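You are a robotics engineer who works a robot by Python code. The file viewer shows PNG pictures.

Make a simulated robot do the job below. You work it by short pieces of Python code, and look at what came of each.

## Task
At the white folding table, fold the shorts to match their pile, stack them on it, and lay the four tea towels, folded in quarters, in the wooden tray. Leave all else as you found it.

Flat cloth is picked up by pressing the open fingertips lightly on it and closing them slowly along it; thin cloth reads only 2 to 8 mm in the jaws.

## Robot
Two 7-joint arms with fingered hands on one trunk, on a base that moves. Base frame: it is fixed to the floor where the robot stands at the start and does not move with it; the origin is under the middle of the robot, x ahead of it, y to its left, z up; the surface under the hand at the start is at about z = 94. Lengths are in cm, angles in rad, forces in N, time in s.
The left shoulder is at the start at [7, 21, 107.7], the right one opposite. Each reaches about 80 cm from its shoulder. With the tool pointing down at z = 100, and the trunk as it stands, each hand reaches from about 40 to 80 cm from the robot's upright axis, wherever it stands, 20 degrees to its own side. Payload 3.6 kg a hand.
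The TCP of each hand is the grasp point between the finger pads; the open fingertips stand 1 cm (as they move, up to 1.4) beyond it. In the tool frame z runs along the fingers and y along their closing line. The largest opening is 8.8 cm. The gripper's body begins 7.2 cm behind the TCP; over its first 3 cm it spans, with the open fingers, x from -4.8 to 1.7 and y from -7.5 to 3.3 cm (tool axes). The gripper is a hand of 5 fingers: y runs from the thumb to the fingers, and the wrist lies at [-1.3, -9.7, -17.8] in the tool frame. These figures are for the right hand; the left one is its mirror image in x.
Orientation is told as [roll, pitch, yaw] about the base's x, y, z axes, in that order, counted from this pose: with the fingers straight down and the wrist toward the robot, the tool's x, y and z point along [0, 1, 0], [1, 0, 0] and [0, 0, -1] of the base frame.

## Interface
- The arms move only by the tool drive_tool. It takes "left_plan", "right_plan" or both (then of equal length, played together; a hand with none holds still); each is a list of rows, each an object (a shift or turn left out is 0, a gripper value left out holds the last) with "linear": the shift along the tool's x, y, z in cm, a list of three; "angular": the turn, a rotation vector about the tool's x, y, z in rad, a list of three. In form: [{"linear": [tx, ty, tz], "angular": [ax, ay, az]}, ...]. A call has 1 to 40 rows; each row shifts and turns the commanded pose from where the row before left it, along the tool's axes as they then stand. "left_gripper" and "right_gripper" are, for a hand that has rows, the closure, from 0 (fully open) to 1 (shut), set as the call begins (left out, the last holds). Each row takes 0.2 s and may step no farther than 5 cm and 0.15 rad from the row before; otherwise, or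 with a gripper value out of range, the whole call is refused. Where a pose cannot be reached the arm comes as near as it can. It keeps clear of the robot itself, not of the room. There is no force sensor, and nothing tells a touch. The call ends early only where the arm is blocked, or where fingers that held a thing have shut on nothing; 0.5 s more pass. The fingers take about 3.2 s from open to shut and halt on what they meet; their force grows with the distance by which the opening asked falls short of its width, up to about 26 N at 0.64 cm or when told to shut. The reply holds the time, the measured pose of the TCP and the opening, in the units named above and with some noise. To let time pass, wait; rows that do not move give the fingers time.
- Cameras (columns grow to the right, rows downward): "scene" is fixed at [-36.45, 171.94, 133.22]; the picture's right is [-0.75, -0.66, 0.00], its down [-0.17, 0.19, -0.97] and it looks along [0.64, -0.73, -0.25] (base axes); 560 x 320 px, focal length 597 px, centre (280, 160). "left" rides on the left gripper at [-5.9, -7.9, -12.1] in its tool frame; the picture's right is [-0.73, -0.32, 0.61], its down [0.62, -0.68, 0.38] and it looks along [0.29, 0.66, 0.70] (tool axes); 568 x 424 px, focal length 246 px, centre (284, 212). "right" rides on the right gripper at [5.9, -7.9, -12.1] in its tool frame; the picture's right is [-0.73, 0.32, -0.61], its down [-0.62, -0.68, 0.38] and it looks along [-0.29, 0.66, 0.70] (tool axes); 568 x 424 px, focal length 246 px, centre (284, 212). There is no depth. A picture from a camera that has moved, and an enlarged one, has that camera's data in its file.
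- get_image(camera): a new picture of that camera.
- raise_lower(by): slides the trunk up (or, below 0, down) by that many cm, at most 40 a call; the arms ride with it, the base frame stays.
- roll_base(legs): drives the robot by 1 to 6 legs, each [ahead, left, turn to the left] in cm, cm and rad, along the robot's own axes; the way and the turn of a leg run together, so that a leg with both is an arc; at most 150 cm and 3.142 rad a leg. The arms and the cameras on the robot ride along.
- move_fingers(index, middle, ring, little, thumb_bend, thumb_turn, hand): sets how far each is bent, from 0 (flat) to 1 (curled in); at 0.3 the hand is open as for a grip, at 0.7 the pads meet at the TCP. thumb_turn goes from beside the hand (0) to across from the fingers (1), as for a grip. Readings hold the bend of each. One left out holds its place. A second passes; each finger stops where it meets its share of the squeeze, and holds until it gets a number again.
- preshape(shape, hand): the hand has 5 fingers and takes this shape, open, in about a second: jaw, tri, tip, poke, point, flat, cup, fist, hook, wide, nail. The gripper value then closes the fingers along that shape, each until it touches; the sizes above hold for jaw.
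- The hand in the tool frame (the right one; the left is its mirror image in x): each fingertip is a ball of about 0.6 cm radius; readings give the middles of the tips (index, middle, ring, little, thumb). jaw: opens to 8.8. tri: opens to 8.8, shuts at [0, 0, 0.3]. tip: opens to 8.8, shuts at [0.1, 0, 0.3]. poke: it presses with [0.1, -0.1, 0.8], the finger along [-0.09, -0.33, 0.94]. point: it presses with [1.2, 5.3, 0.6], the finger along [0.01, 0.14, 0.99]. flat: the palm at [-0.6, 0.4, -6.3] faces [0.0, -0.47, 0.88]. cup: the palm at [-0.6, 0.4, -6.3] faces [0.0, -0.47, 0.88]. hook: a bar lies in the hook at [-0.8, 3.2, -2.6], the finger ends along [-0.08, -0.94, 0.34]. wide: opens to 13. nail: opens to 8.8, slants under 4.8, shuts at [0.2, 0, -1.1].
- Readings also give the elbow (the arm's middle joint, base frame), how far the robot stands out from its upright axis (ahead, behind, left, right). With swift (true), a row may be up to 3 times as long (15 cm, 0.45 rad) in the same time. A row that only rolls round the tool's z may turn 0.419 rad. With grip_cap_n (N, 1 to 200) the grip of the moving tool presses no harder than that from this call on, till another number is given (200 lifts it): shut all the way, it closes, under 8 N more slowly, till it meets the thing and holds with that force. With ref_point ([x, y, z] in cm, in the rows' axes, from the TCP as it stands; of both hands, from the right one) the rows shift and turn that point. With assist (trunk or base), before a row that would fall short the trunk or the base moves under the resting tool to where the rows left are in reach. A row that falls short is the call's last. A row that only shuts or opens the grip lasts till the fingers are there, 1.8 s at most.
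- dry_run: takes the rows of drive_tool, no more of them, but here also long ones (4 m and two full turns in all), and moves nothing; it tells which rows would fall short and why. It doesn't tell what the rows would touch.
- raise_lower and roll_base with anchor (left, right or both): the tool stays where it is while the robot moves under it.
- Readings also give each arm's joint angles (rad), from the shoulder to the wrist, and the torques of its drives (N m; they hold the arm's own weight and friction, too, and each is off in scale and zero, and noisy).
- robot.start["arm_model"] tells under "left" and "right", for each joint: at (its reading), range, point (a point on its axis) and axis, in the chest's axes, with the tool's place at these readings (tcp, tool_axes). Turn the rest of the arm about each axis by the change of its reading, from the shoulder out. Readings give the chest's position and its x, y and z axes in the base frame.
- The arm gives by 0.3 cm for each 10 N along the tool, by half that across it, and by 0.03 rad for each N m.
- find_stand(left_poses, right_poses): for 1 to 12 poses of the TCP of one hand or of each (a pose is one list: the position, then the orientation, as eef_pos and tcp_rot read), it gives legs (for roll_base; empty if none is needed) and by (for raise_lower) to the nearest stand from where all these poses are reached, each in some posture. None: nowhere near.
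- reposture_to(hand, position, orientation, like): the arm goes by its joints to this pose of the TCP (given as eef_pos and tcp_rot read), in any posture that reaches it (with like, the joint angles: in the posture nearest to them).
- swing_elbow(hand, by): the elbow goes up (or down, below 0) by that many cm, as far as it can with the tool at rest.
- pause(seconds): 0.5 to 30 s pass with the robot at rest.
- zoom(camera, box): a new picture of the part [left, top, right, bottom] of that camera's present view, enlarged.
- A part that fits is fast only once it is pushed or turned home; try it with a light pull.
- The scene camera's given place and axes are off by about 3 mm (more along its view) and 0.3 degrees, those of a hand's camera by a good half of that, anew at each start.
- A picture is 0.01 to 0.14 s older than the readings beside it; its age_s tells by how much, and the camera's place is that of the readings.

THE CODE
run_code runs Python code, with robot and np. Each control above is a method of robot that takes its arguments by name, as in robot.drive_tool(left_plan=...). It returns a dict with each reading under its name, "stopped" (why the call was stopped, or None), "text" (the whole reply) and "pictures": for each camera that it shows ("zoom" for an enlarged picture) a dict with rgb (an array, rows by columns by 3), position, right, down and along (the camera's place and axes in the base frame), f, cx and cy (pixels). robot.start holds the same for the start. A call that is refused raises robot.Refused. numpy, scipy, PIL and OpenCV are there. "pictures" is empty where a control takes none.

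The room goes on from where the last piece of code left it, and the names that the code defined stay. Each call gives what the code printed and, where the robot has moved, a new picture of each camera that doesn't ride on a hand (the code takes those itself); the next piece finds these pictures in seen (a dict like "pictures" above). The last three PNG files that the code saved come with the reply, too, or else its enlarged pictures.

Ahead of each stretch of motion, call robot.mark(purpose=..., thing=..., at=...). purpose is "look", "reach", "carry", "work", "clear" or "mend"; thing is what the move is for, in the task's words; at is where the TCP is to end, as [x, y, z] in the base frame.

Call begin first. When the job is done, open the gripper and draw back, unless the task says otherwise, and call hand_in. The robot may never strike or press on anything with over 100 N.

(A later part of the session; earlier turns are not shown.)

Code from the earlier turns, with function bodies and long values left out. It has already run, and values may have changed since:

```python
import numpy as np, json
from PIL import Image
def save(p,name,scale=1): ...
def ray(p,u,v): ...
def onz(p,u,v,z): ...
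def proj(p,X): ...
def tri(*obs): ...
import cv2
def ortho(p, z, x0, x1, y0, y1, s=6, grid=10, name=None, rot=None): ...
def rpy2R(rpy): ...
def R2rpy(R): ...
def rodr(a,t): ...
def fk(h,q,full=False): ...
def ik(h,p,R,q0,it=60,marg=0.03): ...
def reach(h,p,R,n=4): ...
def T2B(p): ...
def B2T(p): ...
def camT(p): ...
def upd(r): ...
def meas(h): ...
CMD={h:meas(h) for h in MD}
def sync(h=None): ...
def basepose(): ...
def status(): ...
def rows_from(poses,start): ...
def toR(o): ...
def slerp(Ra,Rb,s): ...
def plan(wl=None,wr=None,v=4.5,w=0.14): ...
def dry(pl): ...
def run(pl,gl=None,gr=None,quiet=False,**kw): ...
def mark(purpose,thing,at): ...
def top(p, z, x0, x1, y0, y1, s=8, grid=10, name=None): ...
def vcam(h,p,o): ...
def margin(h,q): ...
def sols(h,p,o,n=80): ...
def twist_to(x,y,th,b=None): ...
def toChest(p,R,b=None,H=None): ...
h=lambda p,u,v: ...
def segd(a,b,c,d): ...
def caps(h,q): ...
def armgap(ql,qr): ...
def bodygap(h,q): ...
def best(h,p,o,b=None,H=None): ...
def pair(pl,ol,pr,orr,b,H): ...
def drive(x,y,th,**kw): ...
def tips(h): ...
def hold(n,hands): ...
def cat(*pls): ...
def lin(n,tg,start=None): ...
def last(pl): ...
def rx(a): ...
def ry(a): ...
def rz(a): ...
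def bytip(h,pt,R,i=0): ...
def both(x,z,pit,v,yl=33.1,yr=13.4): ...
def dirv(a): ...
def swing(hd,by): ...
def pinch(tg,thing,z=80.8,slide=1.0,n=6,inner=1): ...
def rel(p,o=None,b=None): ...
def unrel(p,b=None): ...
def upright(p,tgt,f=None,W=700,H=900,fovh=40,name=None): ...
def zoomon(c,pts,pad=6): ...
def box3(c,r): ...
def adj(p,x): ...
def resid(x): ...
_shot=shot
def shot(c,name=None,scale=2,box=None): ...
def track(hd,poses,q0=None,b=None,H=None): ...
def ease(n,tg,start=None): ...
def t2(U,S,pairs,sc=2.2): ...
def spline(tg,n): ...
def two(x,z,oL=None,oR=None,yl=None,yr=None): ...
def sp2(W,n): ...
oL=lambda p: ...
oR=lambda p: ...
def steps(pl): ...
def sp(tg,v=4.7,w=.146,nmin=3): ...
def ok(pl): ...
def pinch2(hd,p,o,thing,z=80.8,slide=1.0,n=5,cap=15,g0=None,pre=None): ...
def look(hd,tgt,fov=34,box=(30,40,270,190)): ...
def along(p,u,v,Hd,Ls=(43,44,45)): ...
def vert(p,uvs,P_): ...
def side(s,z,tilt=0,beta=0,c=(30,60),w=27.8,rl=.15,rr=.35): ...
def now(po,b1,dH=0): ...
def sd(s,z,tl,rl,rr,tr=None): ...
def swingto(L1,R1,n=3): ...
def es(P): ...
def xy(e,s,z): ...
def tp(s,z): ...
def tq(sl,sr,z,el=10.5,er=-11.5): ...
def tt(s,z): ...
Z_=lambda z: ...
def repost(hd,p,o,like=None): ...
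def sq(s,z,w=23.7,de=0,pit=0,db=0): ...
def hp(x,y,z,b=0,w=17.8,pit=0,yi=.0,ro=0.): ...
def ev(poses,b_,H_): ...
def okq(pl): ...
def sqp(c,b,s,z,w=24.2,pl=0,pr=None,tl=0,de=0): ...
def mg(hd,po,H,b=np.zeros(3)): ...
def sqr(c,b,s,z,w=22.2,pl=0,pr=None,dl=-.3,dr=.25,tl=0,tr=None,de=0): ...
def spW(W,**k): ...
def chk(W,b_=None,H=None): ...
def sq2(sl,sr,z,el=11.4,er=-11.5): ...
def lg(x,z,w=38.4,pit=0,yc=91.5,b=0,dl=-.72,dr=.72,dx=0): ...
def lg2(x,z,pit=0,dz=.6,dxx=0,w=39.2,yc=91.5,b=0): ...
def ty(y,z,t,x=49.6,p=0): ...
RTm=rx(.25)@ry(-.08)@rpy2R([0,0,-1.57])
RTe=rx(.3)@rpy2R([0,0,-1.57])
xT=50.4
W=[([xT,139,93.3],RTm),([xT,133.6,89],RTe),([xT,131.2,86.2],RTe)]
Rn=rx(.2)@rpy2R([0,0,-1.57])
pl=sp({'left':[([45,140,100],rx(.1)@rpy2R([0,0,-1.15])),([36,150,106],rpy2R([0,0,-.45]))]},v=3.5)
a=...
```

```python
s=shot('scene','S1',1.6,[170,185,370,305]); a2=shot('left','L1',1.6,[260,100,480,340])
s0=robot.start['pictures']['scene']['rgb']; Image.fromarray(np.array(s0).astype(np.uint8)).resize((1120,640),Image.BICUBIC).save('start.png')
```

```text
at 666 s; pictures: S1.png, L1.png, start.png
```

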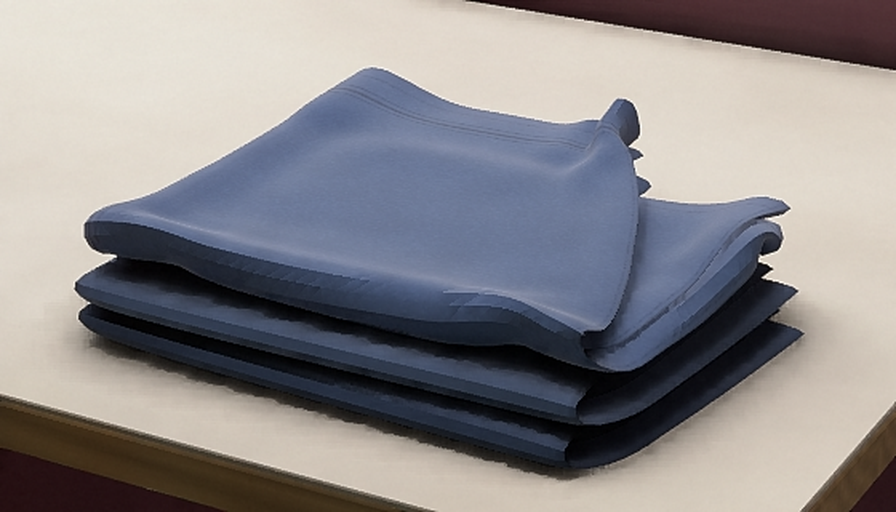

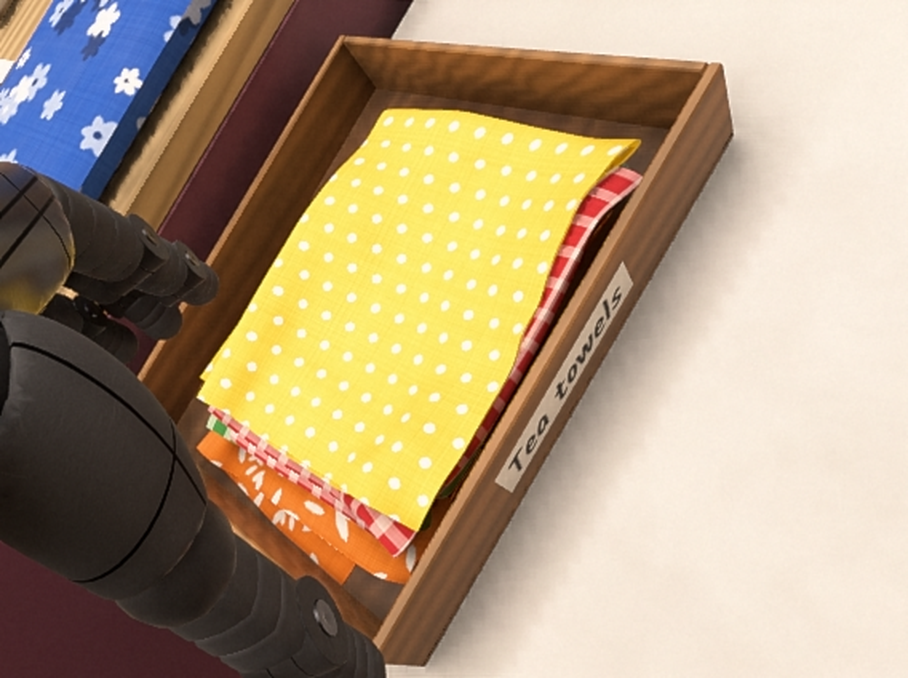

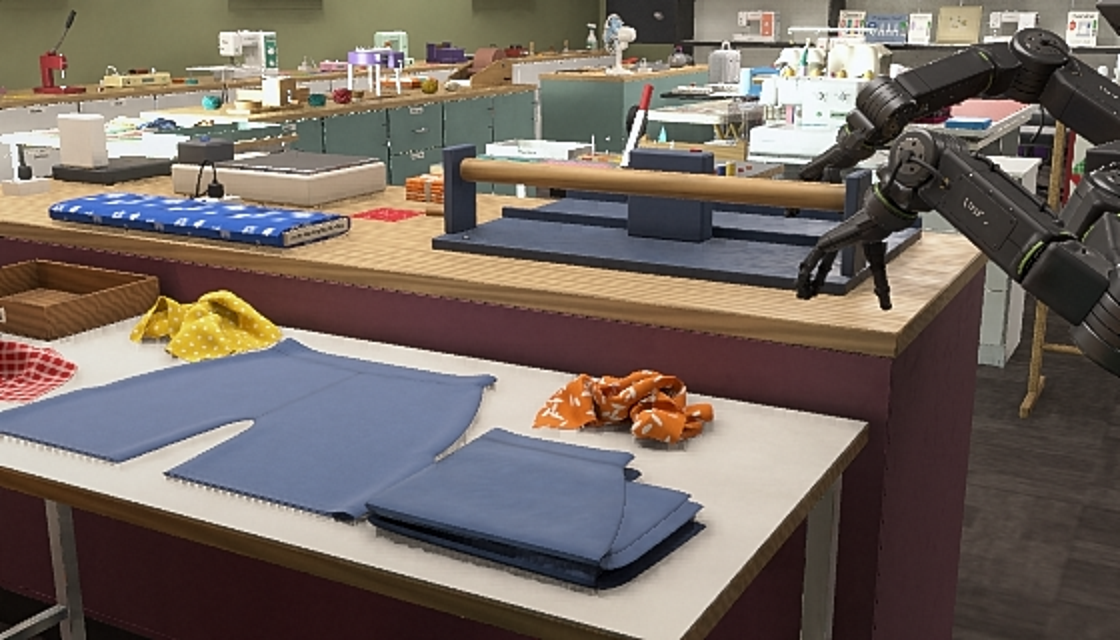

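```python
mark('clear','hands',[10,82,104])
pl=ease(7,{'right':(CMD['right'][0]+[1,3,7],rpy2R([0,0,.3]))})
if okq(pl): run(pl,gr=0,quiet=True)
drive(-32,115,-.2)
robot.pause(seconds=1)
s=shot('scene','S1',2); a=shot('left','L1',1.6)
```

```text
t 671.3 stopped None base [-31.67 115.36  -0.21] H 121.1 out [54.0, 27.0, 58.0, 56.0]
  left [ 14.15 144.51 106.09] [ 0.    0.   -0.45] w 8.33 err [0. 0. 0.] q [ 2.18  1.83 -1.97  2.25  1.44 -1.18  0.21] elb [-18.49 164.73 117.1 ]
  right [  9.93  82.26 103.96] [0.   0.   0.29] w 8.79 err [0. 0. 0.] q [ 1.67  1.28 -1.66  2.14  1.34 -0.96  0.44] elb [-24.07  62.81 122.  ]
at 672 s; pictures: scene, S1.png, L1.png
```

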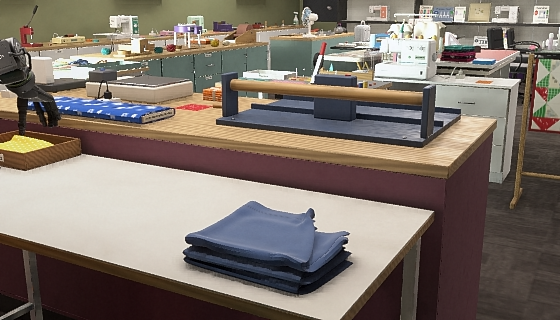

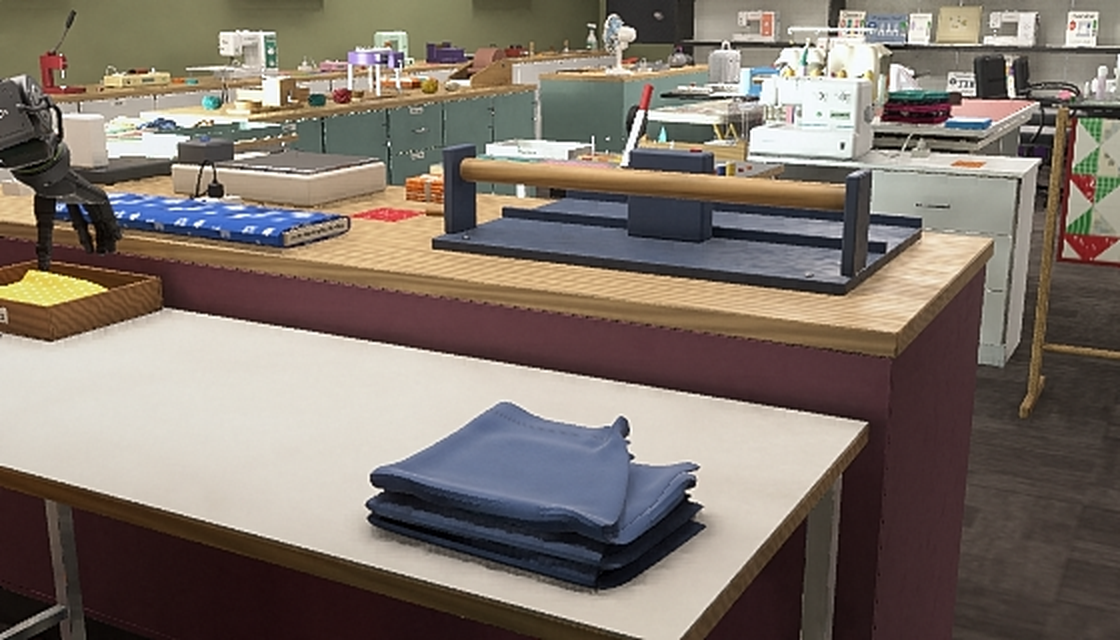

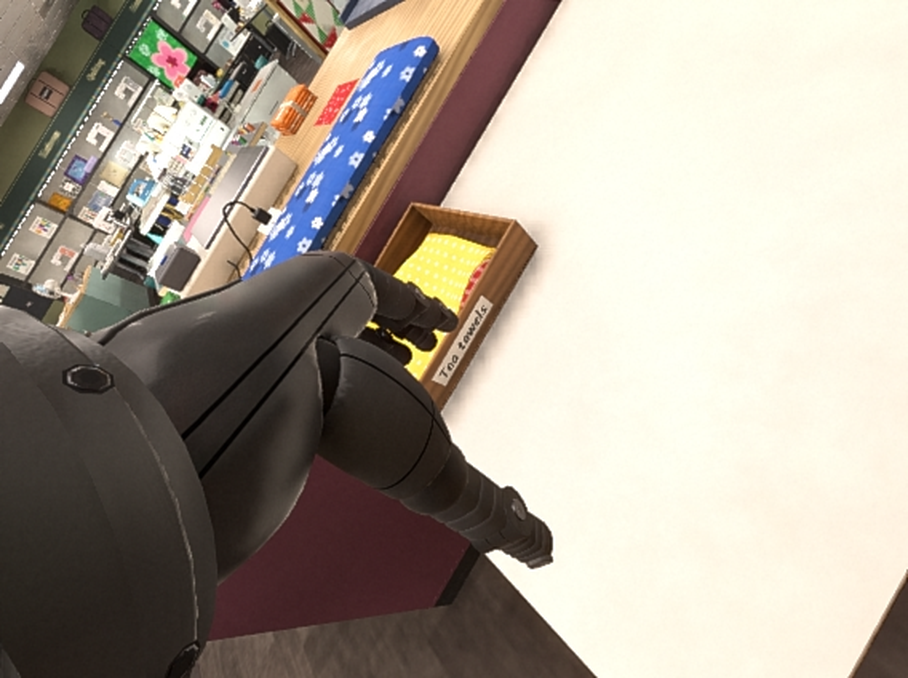

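```python
n=np.array(_shot('scene',None,2,None)['rgb']).astype(np.uint8); o0=np.array(robot.start['pictures']['scene']['rgb']).astype(np.uint8)
d=cv2.absdiff(cv2.GaussianBlur(n,(3,3),0),cv2.GaussianBlur(o0,(3,3),0)).max(2)
Image.fromarray(np.clip(d.astype(int)*3,0,255).astype(np.uint8)).resize((1120,640)).save('diff.png')
Image.fromarray(np.vstack([o0[120:178,0:100],n[120:178,0:100]])).resize((900,1044),Image.BICUBIC).save('tray.png')
```

```text
at 672 s; pictures: diff.png, tray.png
```

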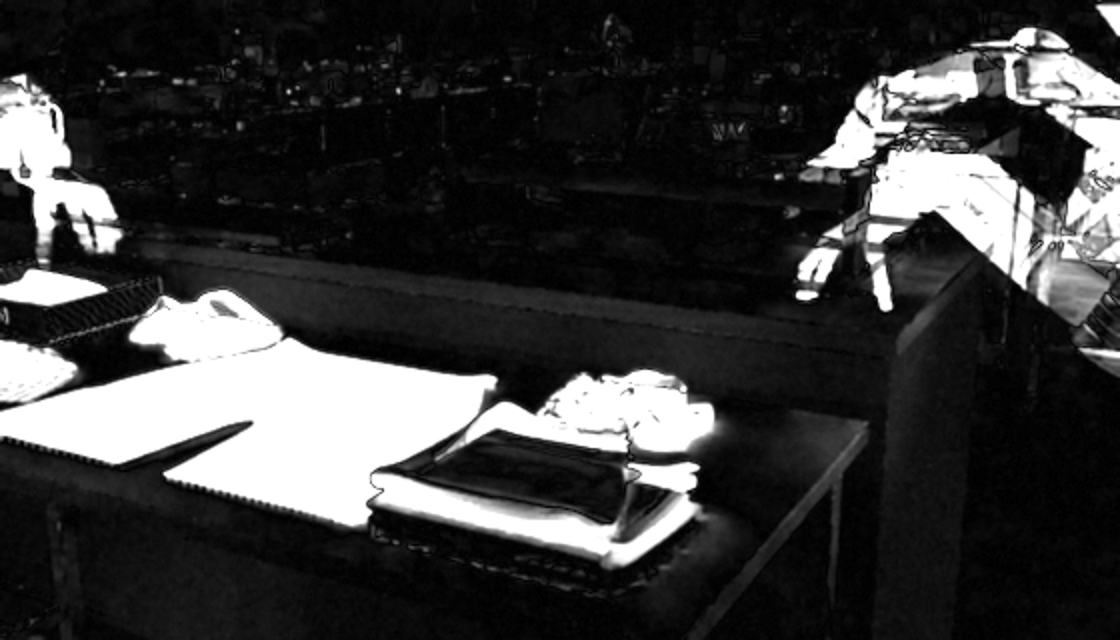

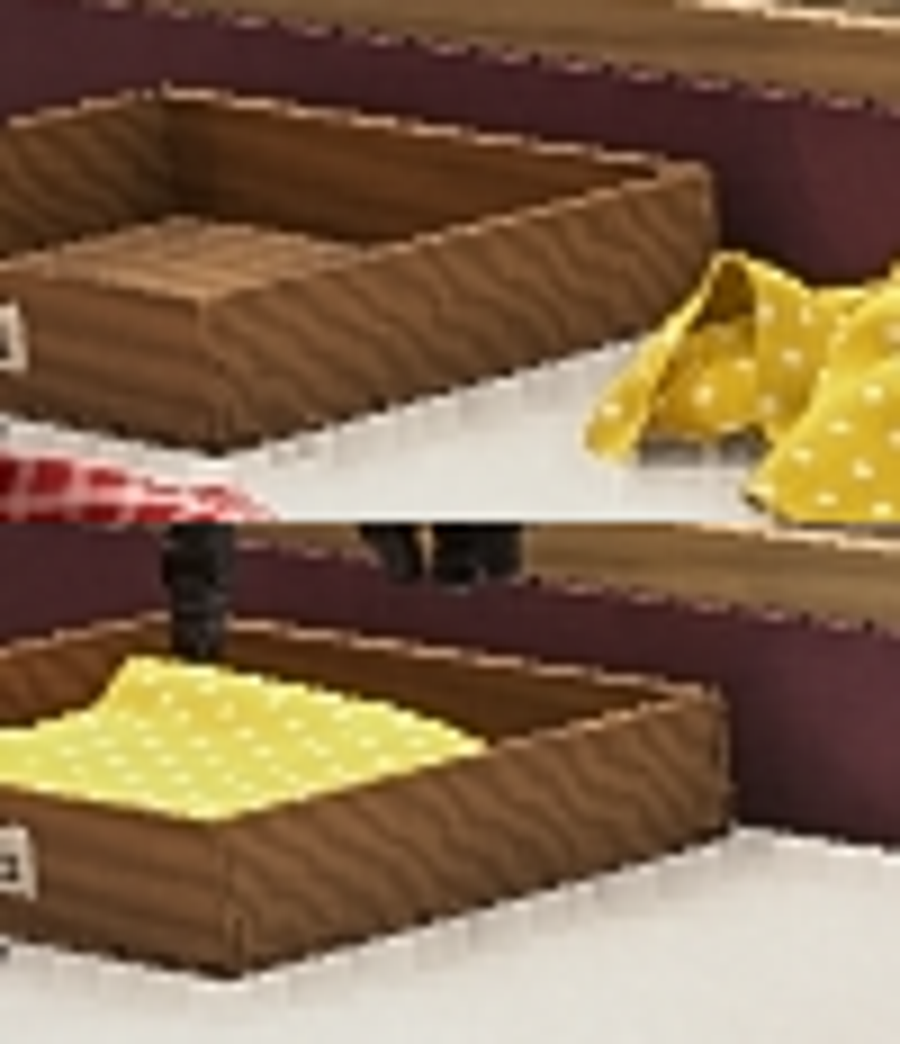

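Request:
hand_in()

```text
Handed in.
```

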